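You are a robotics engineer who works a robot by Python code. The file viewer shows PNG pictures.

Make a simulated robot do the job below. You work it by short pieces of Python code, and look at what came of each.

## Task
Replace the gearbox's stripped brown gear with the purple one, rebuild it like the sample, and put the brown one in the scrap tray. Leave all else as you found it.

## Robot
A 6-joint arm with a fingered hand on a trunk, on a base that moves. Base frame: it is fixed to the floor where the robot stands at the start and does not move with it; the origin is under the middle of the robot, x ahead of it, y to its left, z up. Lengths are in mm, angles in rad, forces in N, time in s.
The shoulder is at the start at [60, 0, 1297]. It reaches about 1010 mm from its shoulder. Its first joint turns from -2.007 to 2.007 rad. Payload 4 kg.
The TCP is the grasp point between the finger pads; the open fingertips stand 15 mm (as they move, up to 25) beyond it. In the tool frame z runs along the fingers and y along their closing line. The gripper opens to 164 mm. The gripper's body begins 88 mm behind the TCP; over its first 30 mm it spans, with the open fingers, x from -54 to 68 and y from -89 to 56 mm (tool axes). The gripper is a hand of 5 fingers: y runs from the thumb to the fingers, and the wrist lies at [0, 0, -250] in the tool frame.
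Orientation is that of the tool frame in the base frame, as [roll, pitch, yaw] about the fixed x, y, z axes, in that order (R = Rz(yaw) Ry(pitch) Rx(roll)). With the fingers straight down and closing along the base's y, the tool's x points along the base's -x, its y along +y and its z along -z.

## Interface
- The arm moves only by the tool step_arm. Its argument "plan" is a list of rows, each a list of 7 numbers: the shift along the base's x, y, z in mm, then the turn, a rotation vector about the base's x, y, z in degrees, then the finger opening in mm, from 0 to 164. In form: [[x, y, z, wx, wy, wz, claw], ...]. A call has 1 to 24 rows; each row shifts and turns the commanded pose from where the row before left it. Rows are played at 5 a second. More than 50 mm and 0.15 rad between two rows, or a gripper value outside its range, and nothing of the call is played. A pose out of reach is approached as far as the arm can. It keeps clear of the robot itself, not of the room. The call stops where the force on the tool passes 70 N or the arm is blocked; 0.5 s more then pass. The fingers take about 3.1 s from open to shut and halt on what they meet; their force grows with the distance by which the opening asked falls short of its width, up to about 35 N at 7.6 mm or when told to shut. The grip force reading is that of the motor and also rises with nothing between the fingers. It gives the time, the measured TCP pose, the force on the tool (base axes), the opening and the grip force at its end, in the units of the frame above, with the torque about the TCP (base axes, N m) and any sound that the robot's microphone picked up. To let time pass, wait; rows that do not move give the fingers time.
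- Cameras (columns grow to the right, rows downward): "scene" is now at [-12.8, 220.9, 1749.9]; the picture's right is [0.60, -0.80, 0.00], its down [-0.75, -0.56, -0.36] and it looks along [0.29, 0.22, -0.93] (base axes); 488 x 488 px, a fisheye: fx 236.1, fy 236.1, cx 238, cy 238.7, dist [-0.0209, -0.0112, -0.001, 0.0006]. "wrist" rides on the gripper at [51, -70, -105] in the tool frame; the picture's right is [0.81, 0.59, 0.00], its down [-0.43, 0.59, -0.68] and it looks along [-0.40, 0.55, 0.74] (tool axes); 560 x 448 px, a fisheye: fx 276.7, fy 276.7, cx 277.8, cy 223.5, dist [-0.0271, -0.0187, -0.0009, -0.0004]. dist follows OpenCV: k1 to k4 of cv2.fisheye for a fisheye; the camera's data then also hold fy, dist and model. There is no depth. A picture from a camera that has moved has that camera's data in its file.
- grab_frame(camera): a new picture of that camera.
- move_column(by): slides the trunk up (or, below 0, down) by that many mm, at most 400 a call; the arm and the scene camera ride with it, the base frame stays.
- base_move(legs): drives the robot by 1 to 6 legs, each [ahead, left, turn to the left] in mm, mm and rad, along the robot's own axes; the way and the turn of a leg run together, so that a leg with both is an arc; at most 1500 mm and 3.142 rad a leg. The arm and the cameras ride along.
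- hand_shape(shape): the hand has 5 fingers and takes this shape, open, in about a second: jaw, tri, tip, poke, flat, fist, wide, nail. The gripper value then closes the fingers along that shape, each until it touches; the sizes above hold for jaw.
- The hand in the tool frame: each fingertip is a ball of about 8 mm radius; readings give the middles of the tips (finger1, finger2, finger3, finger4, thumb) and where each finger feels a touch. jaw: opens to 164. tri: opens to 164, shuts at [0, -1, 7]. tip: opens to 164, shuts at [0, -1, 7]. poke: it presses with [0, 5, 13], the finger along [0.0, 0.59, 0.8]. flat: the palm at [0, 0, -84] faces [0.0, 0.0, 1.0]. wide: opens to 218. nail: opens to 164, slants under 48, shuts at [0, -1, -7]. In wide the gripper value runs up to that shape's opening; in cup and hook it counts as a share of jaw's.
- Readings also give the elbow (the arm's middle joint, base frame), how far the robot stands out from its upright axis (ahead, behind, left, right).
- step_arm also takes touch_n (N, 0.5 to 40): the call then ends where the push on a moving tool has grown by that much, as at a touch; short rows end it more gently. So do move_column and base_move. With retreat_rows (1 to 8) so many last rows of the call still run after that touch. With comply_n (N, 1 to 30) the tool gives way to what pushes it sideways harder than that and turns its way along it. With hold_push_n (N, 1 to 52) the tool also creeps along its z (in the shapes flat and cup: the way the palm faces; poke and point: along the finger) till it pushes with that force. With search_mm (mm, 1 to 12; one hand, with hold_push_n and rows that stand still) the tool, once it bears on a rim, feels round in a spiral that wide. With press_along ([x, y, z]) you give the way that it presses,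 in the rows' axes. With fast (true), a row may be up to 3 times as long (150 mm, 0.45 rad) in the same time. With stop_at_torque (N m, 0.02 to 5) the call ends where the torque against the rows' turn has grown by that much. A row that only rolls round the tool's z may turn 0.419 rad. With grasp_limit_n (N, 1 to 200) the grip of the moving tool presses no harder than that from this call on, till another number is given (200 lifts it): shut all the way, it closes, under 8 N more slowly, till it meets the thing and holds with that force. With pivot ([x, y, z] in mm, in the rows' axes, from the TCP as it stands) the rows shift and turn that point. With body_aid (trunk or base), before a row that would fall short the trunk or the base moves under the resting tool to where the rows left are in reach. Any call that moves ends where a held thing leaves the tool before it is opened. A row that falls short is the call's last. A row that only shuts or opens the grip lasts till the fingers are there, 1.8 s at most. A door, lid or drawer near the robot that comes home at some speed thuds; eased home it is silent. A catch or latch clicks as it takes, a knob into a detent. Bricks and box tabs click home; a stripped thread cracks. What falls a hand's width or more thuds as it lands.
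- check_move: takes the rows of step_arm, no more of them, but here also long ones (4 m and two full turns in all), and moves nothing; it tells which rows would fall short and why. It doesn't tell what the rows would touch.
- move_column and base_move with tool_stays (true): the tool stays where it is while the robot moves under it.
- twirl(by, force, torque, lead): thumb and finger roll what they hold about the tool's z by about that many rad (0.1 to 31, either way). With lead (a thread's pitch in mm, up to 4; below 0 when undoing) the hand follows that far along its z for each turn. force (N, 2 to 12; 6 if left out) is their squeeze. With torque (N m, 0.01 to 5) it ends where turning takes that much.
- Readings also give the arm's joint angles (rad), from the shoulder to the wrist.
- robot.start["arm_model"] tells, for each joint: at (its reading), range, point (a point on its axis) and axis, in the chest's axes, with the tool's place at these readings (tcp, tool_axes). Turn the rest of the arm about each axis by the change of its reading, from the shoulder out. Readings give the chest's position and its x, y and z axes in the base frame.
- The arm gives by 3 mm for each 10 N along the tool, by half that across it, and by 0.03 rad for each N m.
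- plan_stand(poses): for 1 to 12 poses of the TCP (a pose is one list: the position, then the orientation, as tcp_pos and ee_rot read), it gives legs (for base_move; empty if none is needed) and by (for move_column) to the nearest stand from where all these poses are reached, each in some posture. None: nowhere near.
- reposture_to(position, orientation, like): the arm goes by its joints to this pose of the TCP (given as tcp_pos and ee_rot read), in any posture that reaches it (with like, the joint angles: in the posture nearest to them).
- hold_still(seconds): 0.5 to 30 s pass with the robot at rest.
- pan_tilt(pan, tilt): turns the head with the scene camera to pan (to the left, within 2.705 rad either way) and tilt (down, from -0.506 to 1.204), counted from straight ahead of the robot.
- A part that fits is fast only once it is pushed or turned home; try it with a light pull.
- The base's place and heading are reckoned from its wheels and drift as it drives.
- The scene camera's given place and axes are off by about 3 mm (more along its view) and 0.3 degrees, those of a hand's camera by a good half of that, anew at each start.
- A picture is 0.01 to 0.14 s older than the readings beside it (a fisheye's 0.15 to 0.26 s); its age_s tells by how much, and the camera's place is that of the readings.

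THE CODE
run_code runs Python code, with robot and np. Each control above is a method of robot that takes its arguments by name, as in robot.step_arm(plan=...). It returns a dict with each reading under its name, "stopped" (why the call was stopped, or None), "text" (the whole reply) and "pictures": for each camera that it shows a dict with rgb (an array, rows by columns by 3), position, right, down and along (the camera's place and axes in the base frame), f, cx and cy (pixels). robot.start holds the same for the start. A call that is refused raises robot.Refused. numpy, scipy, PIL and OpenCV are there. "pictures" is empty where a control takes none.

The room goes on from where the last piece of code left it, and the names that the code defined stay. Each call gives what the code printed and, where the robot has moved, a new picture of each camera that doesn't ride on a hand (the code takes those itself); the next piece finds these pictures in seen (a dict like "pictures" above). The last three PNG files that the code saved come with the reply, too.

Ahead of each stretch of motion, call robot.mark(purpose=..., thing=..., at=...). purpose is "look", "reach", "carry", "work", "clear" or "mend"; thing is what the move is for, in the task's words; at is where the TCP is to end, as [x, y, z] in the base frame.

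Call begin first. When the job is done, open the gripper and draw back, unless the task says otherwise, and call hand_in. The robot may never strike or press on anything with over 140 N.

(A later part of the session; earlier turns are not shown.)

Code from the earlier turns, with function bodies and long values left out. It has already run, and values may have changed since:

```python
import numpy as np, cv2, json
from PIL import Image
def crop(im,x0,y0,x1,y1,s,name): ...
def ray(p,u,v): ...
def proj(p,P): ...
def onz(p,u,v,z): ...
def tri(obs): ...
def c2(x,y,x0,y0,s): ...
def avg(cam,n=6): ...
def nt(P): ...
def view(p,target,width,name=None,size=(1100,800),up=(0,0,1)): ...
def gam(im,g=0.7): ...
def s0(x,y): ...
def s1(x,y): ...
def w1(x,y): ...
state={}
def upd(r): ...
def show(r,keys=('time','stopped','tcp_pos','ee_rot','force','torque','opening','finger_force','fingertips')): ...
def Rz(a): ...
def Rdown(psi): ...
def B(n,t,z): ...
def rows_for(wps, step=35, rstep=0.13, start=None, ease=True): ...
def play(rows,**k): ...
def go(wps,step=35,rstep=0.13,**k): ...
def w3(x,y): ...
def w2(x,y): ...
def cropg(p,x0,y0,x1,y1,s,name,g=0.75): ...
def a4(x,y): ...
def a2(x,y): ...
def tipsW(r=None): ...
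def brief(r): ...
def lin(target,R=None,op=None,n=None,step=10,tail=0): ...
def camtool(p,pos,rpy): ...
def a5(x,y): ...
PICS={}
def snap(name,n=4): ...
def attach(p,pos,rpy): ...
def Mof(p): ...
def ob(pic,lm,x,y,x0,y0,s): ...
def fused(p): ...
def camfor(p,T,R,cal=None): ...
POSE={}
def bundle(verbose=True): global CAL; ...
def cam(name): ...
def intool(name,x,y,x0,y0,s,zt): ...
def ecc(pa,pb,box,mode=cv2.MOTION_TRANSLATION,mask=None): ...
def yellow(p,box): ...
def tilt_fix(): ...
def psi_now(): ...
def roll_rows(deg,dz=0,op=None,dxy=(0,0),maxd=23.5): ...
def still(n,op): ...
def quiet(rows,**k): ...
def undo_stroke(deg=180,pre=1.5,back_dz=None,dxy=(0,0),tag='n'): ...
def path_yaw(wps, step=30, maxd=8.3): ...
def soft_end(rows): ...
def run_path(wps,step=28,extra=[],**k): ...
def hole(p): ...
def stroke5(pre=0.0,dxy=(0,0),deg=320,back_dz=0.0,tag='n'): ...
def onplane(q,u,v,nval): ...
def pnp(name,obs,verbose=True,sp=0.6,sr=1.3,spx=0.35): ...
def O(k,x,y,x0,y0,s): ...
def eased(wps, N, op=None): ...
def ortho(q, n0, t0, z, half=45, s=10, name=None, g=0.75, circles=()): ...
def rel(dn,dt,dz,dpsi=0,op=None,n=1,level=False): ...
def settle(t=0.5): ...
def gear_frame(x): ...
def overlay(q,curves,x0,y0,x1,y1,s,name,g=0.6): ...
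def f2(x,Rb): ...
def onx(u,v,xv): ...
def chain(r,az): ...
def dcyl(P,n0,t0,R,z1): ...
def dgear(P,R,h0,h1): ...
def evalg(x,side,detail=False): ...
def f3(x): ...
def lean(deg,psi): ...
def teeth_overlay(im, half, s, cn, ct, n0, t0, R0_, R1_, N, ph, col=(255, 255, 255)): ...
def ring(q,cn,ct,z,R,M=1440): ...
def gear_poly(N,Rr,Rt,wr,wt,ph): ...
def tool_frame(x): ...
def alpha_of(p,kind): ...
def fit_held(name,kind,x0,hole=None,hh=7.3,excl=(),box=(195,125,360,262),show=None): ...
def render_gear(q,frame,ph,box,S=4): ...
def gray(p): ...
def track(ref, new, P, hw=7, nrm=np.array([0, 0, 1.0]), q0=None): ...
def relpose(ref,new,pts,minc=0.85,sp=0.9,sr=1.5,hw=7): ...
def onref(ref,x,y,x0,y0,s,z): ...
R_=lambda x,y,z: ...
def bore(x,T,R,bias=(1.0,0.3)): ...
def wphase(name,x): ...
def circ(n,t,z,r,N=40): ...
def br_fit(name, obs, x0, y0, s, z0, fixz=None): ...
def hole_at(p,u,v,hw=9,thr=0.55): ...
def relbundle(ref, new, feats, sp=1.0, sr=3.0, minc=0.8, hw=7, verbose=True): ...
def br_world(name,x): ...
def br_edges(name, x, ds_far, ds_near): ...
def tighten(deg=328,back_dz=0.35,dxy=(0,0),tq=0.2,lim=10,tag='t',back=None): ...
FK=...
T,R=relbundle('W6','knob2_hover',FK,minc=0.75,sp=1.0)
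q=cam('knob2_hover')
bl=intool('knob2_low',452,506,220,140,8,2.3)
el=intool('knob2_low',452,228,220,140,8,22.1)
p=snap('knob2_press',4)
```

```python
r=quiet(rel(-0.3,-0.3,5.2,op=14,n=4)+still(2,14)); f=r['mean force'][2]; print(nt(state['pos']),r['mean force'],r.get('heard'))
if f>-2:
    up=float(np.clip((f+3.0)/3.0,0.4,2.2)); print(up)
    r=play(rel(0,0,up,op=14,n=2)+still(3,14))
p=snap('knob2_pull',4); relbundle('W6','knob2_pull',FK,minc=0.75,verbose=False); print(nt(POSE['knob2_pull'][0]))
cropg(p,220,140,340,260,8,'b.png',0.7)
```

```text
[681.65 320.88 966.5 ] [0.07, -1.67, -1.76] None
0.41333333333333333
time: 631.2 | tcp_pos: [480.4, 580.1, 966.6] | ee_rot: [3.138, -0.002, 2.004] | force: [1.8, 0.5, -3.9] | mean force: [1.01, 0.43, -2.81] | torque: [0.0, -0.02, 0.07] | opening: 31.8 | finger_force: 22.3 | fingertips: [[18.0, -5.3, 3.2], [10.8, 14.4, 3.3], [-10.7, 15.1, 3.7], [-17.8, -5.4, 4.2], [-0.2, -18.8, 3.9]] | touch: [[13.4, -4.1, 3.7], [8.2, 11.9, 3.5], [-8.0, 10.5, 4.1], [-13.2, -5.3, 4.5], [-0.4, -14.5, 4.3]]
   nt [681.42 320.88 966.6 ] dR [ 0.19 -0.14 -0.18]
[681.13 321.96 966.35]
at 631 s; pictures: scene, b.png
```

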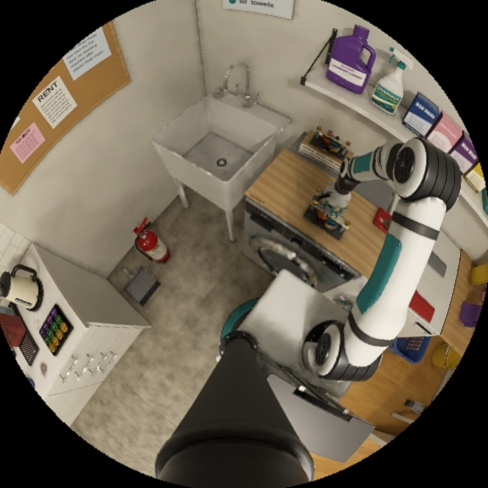

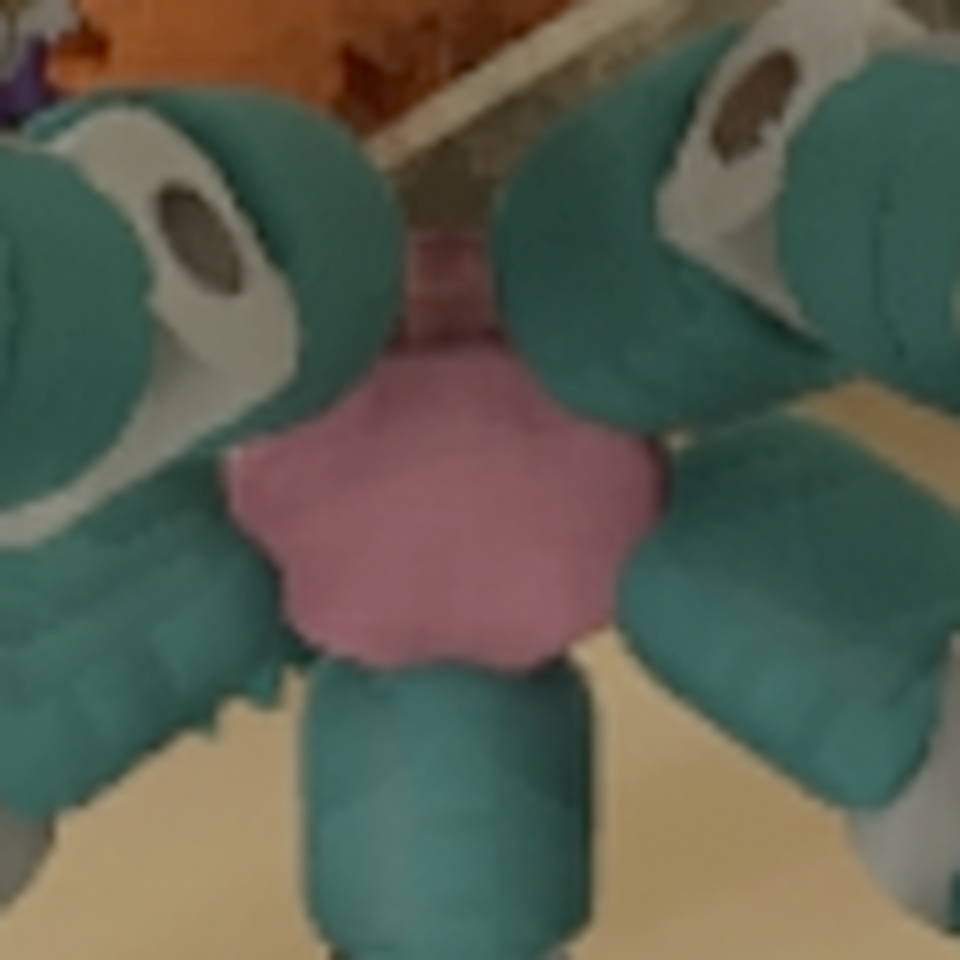

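```python
for nm in ('W0','W1','W2','W3','W4'):
    try:
        T_,R_=fused(PICS[nm]); y=R_[:,1]; print(nm,nt(T_),'psi %.0f'%np.degrees(np.arctan2(-y[0],y[1])),nt(R_[:,2]))
    except Exception as e: print(nm,e)
robot.mark(purpose="clear",thing="gearbox's pink knob",at=[round(float(x)) for x in B(575,330,1030)])
r=quiet([[0,0,-0.6,0,0,0,26],[0,0,0,0,0,0,31],[0,0,0.5,0,0,0,36],[0,0,4,0,0,0,40],[0,0,10,0,0,0,43],[0,0,14,0,0,0,48]],grasp_limit_n=200); print(r['stopped'],r.get('heard'))
ps=psi_now()
rows=eased([(B(672,323,1020),ps,70),(B(625,327,1036),ps,120),(B(575,330,1030),ps,164)],12)+still(3,164)
r=play(rows); settle()
p=snap('final',8)
Image.fromarray(cv2.resize(gam(p['rgb'],0.75),None,fx=2,fy=2,interpolation=cv2.INTER_LANCZOS4)).save('a.png')
q=cam('final')
im,_=view(q,B(681.6,301,915),240,size=(1200,800)); Image.fromarray(gam(im,0.7)).save('b.png')
```

```text
W0 [ 494.72 -158.17 1038.48] psi -0 [-0. -0. -1.]
W1 [ 654.63  197.34 1039.72] psi 25 [-0. -0. -1.]
W2 [ 653.72  196.75 1038.54] psi 25 [-0. -0. -1.]
W3 [868.27 467.03 981.36] psi -27 [ 0.37  0.   -0.93]
W4 [ 684.11  319.25 1013.4 ] psi -65 [-0. -0. -1.]
None None
time: 636.6 | tcp_pos: [378.8, 541.4, 1030.8] | ee_rot: [3.138, 0.0, 2.002] | force: [-0.7, 0.5, -0.1] | mean force: [-0.17, -0.01, -0.02] | torque: [0.0, -0.01, -0.03] | opening: 151.5 | finger_force: 0.0 | fingertips: [[82.2, -26.7, 6.7], [51.1, 70.0, 6.6], [-51.7, 69.8, 7.3], [-82.1, -27.2, 6.9], [0.2, -87.5, 6.7]]
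   nt [ 573.01  329.03 1030.8 ] dR [ 0.09 -0.19 -0.29]
at 637 s; pictures: scene, a.png, b.png
```

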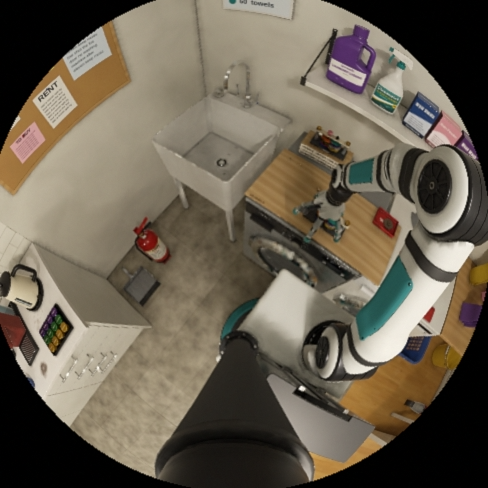

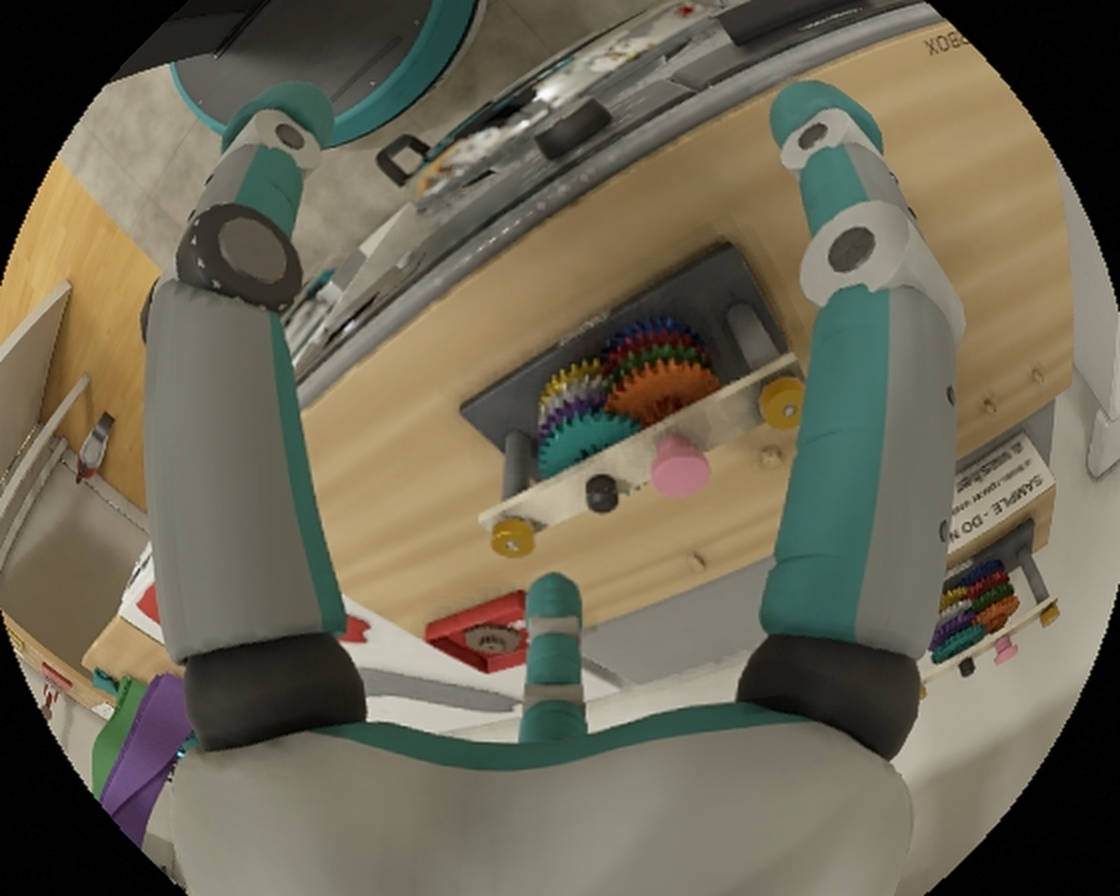

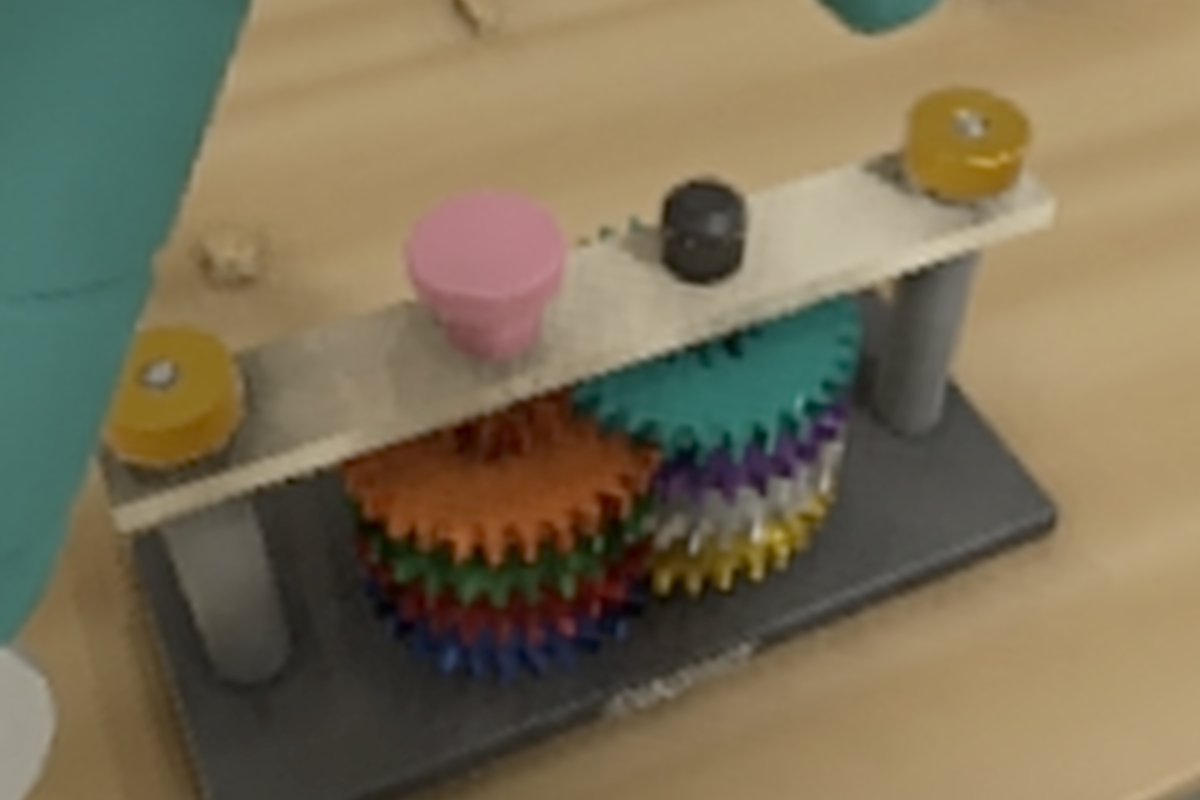

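```python
ims=[ortho(cam(nm),865,60,861.5+20,half=90,s=4,g=0.8) for nm in ('cap_up','cap2_hover')]
Image.fromarray(np.hstack(ims)).save('a.png')
qs=cam('knob2_hover'); P=onz(qs,1000/2,625/2,960)
im1,_=view(qs,P,300,size=(900,640)); im2,_=view(cam('final'),B(681.6,301,915),260,size=(900,640))
Image.fromarray(gam(np.hstack([im1,im2]),0.7)).save('b.png')
qf=cam('final')
overlay(qf,[circ(681.4,322.05,964,12.6),circ(681.9,279.8,958.4,4.6),circ(681.9,222.5,958,11.5),circ(681.4,379.4,958,11.5)],230,160,420,290,6,'c.png')
```

```text
at 637 s; pictures: a.png, b.png, c.png
```

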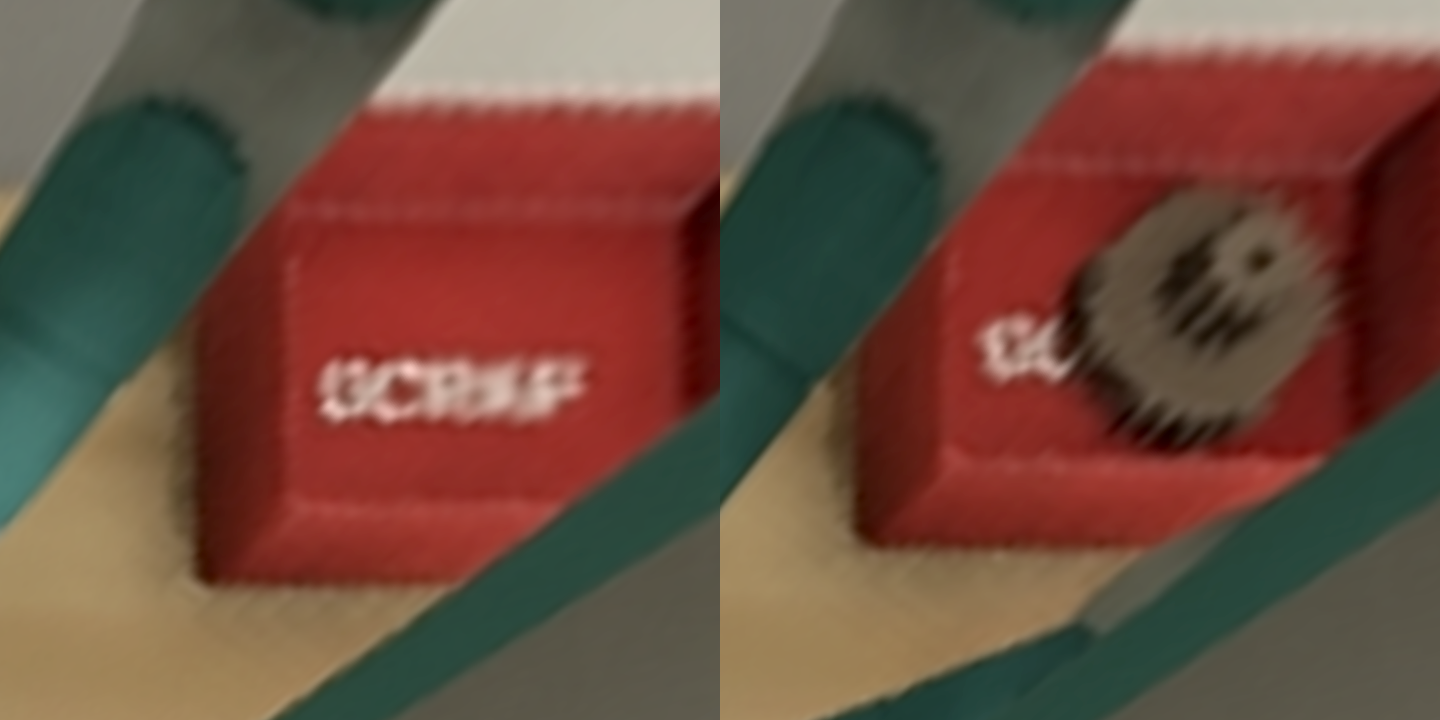

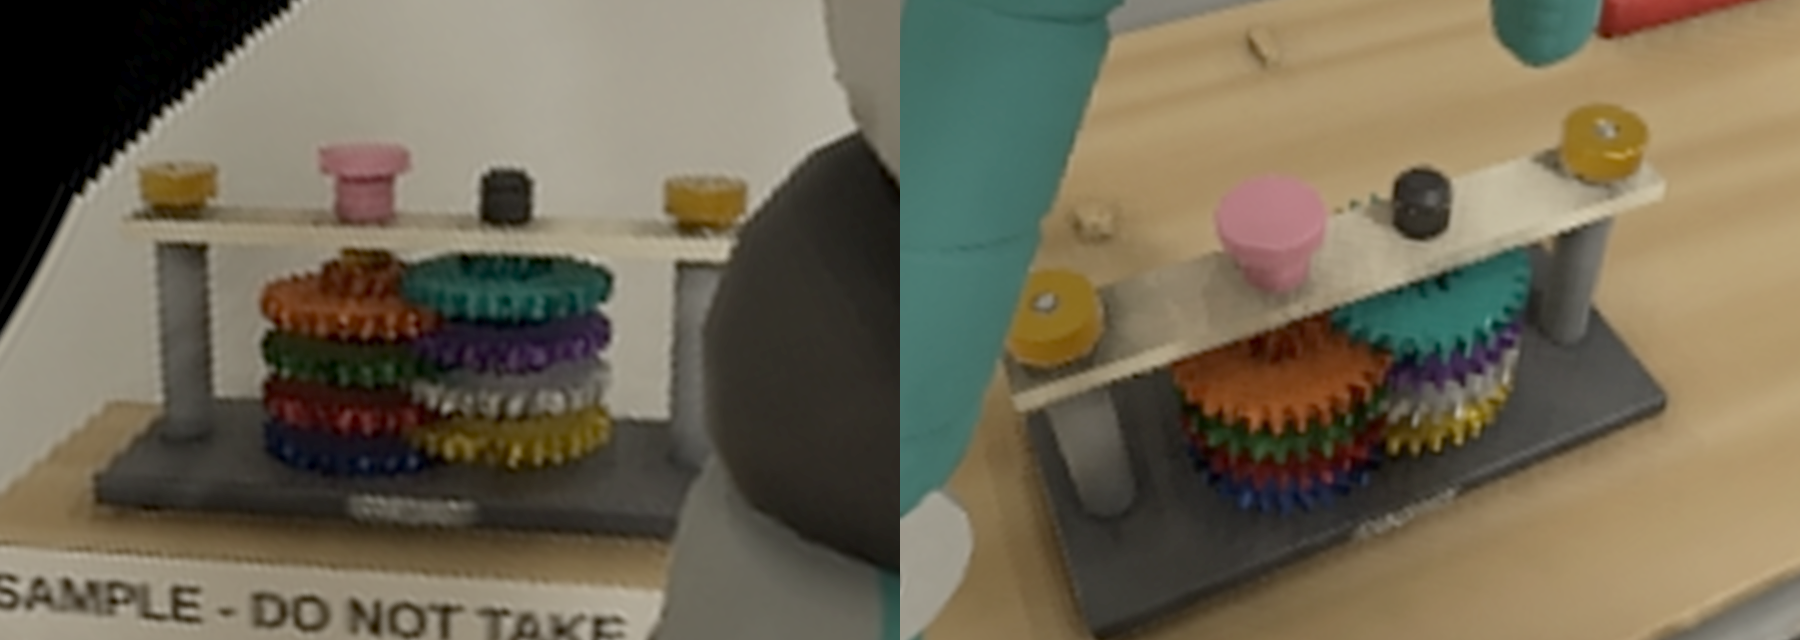

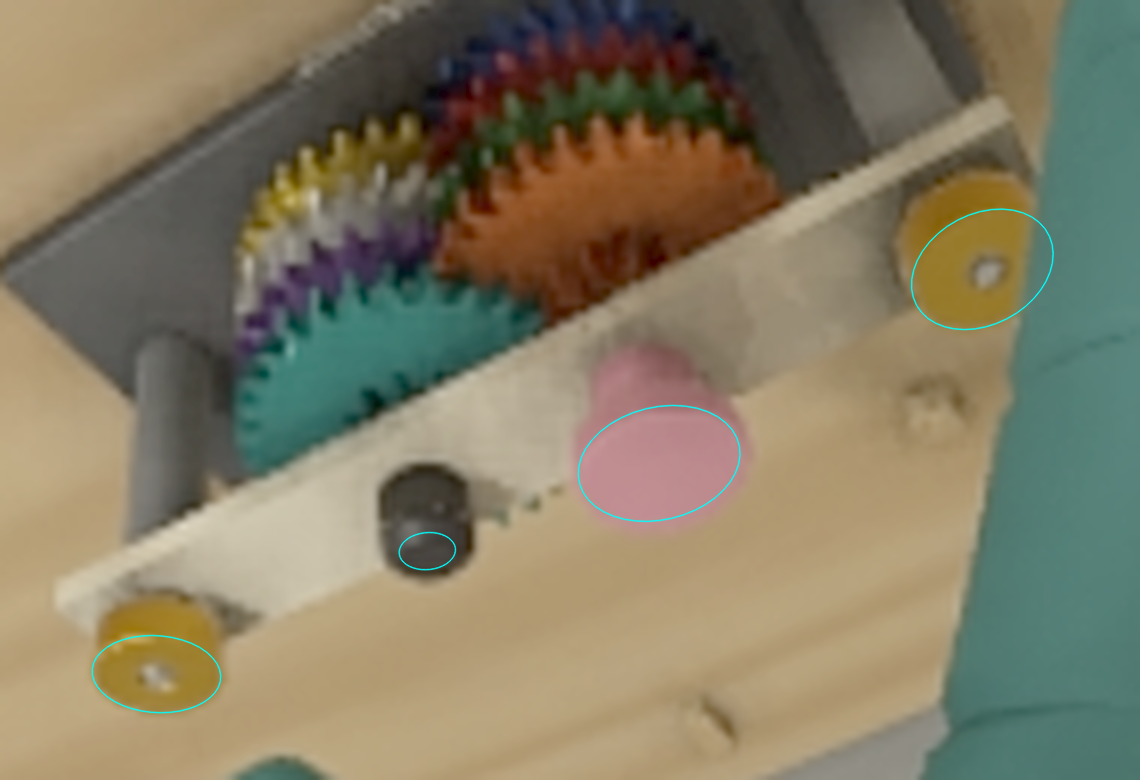

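Request:
hand_in()

```text
Handed in.
```

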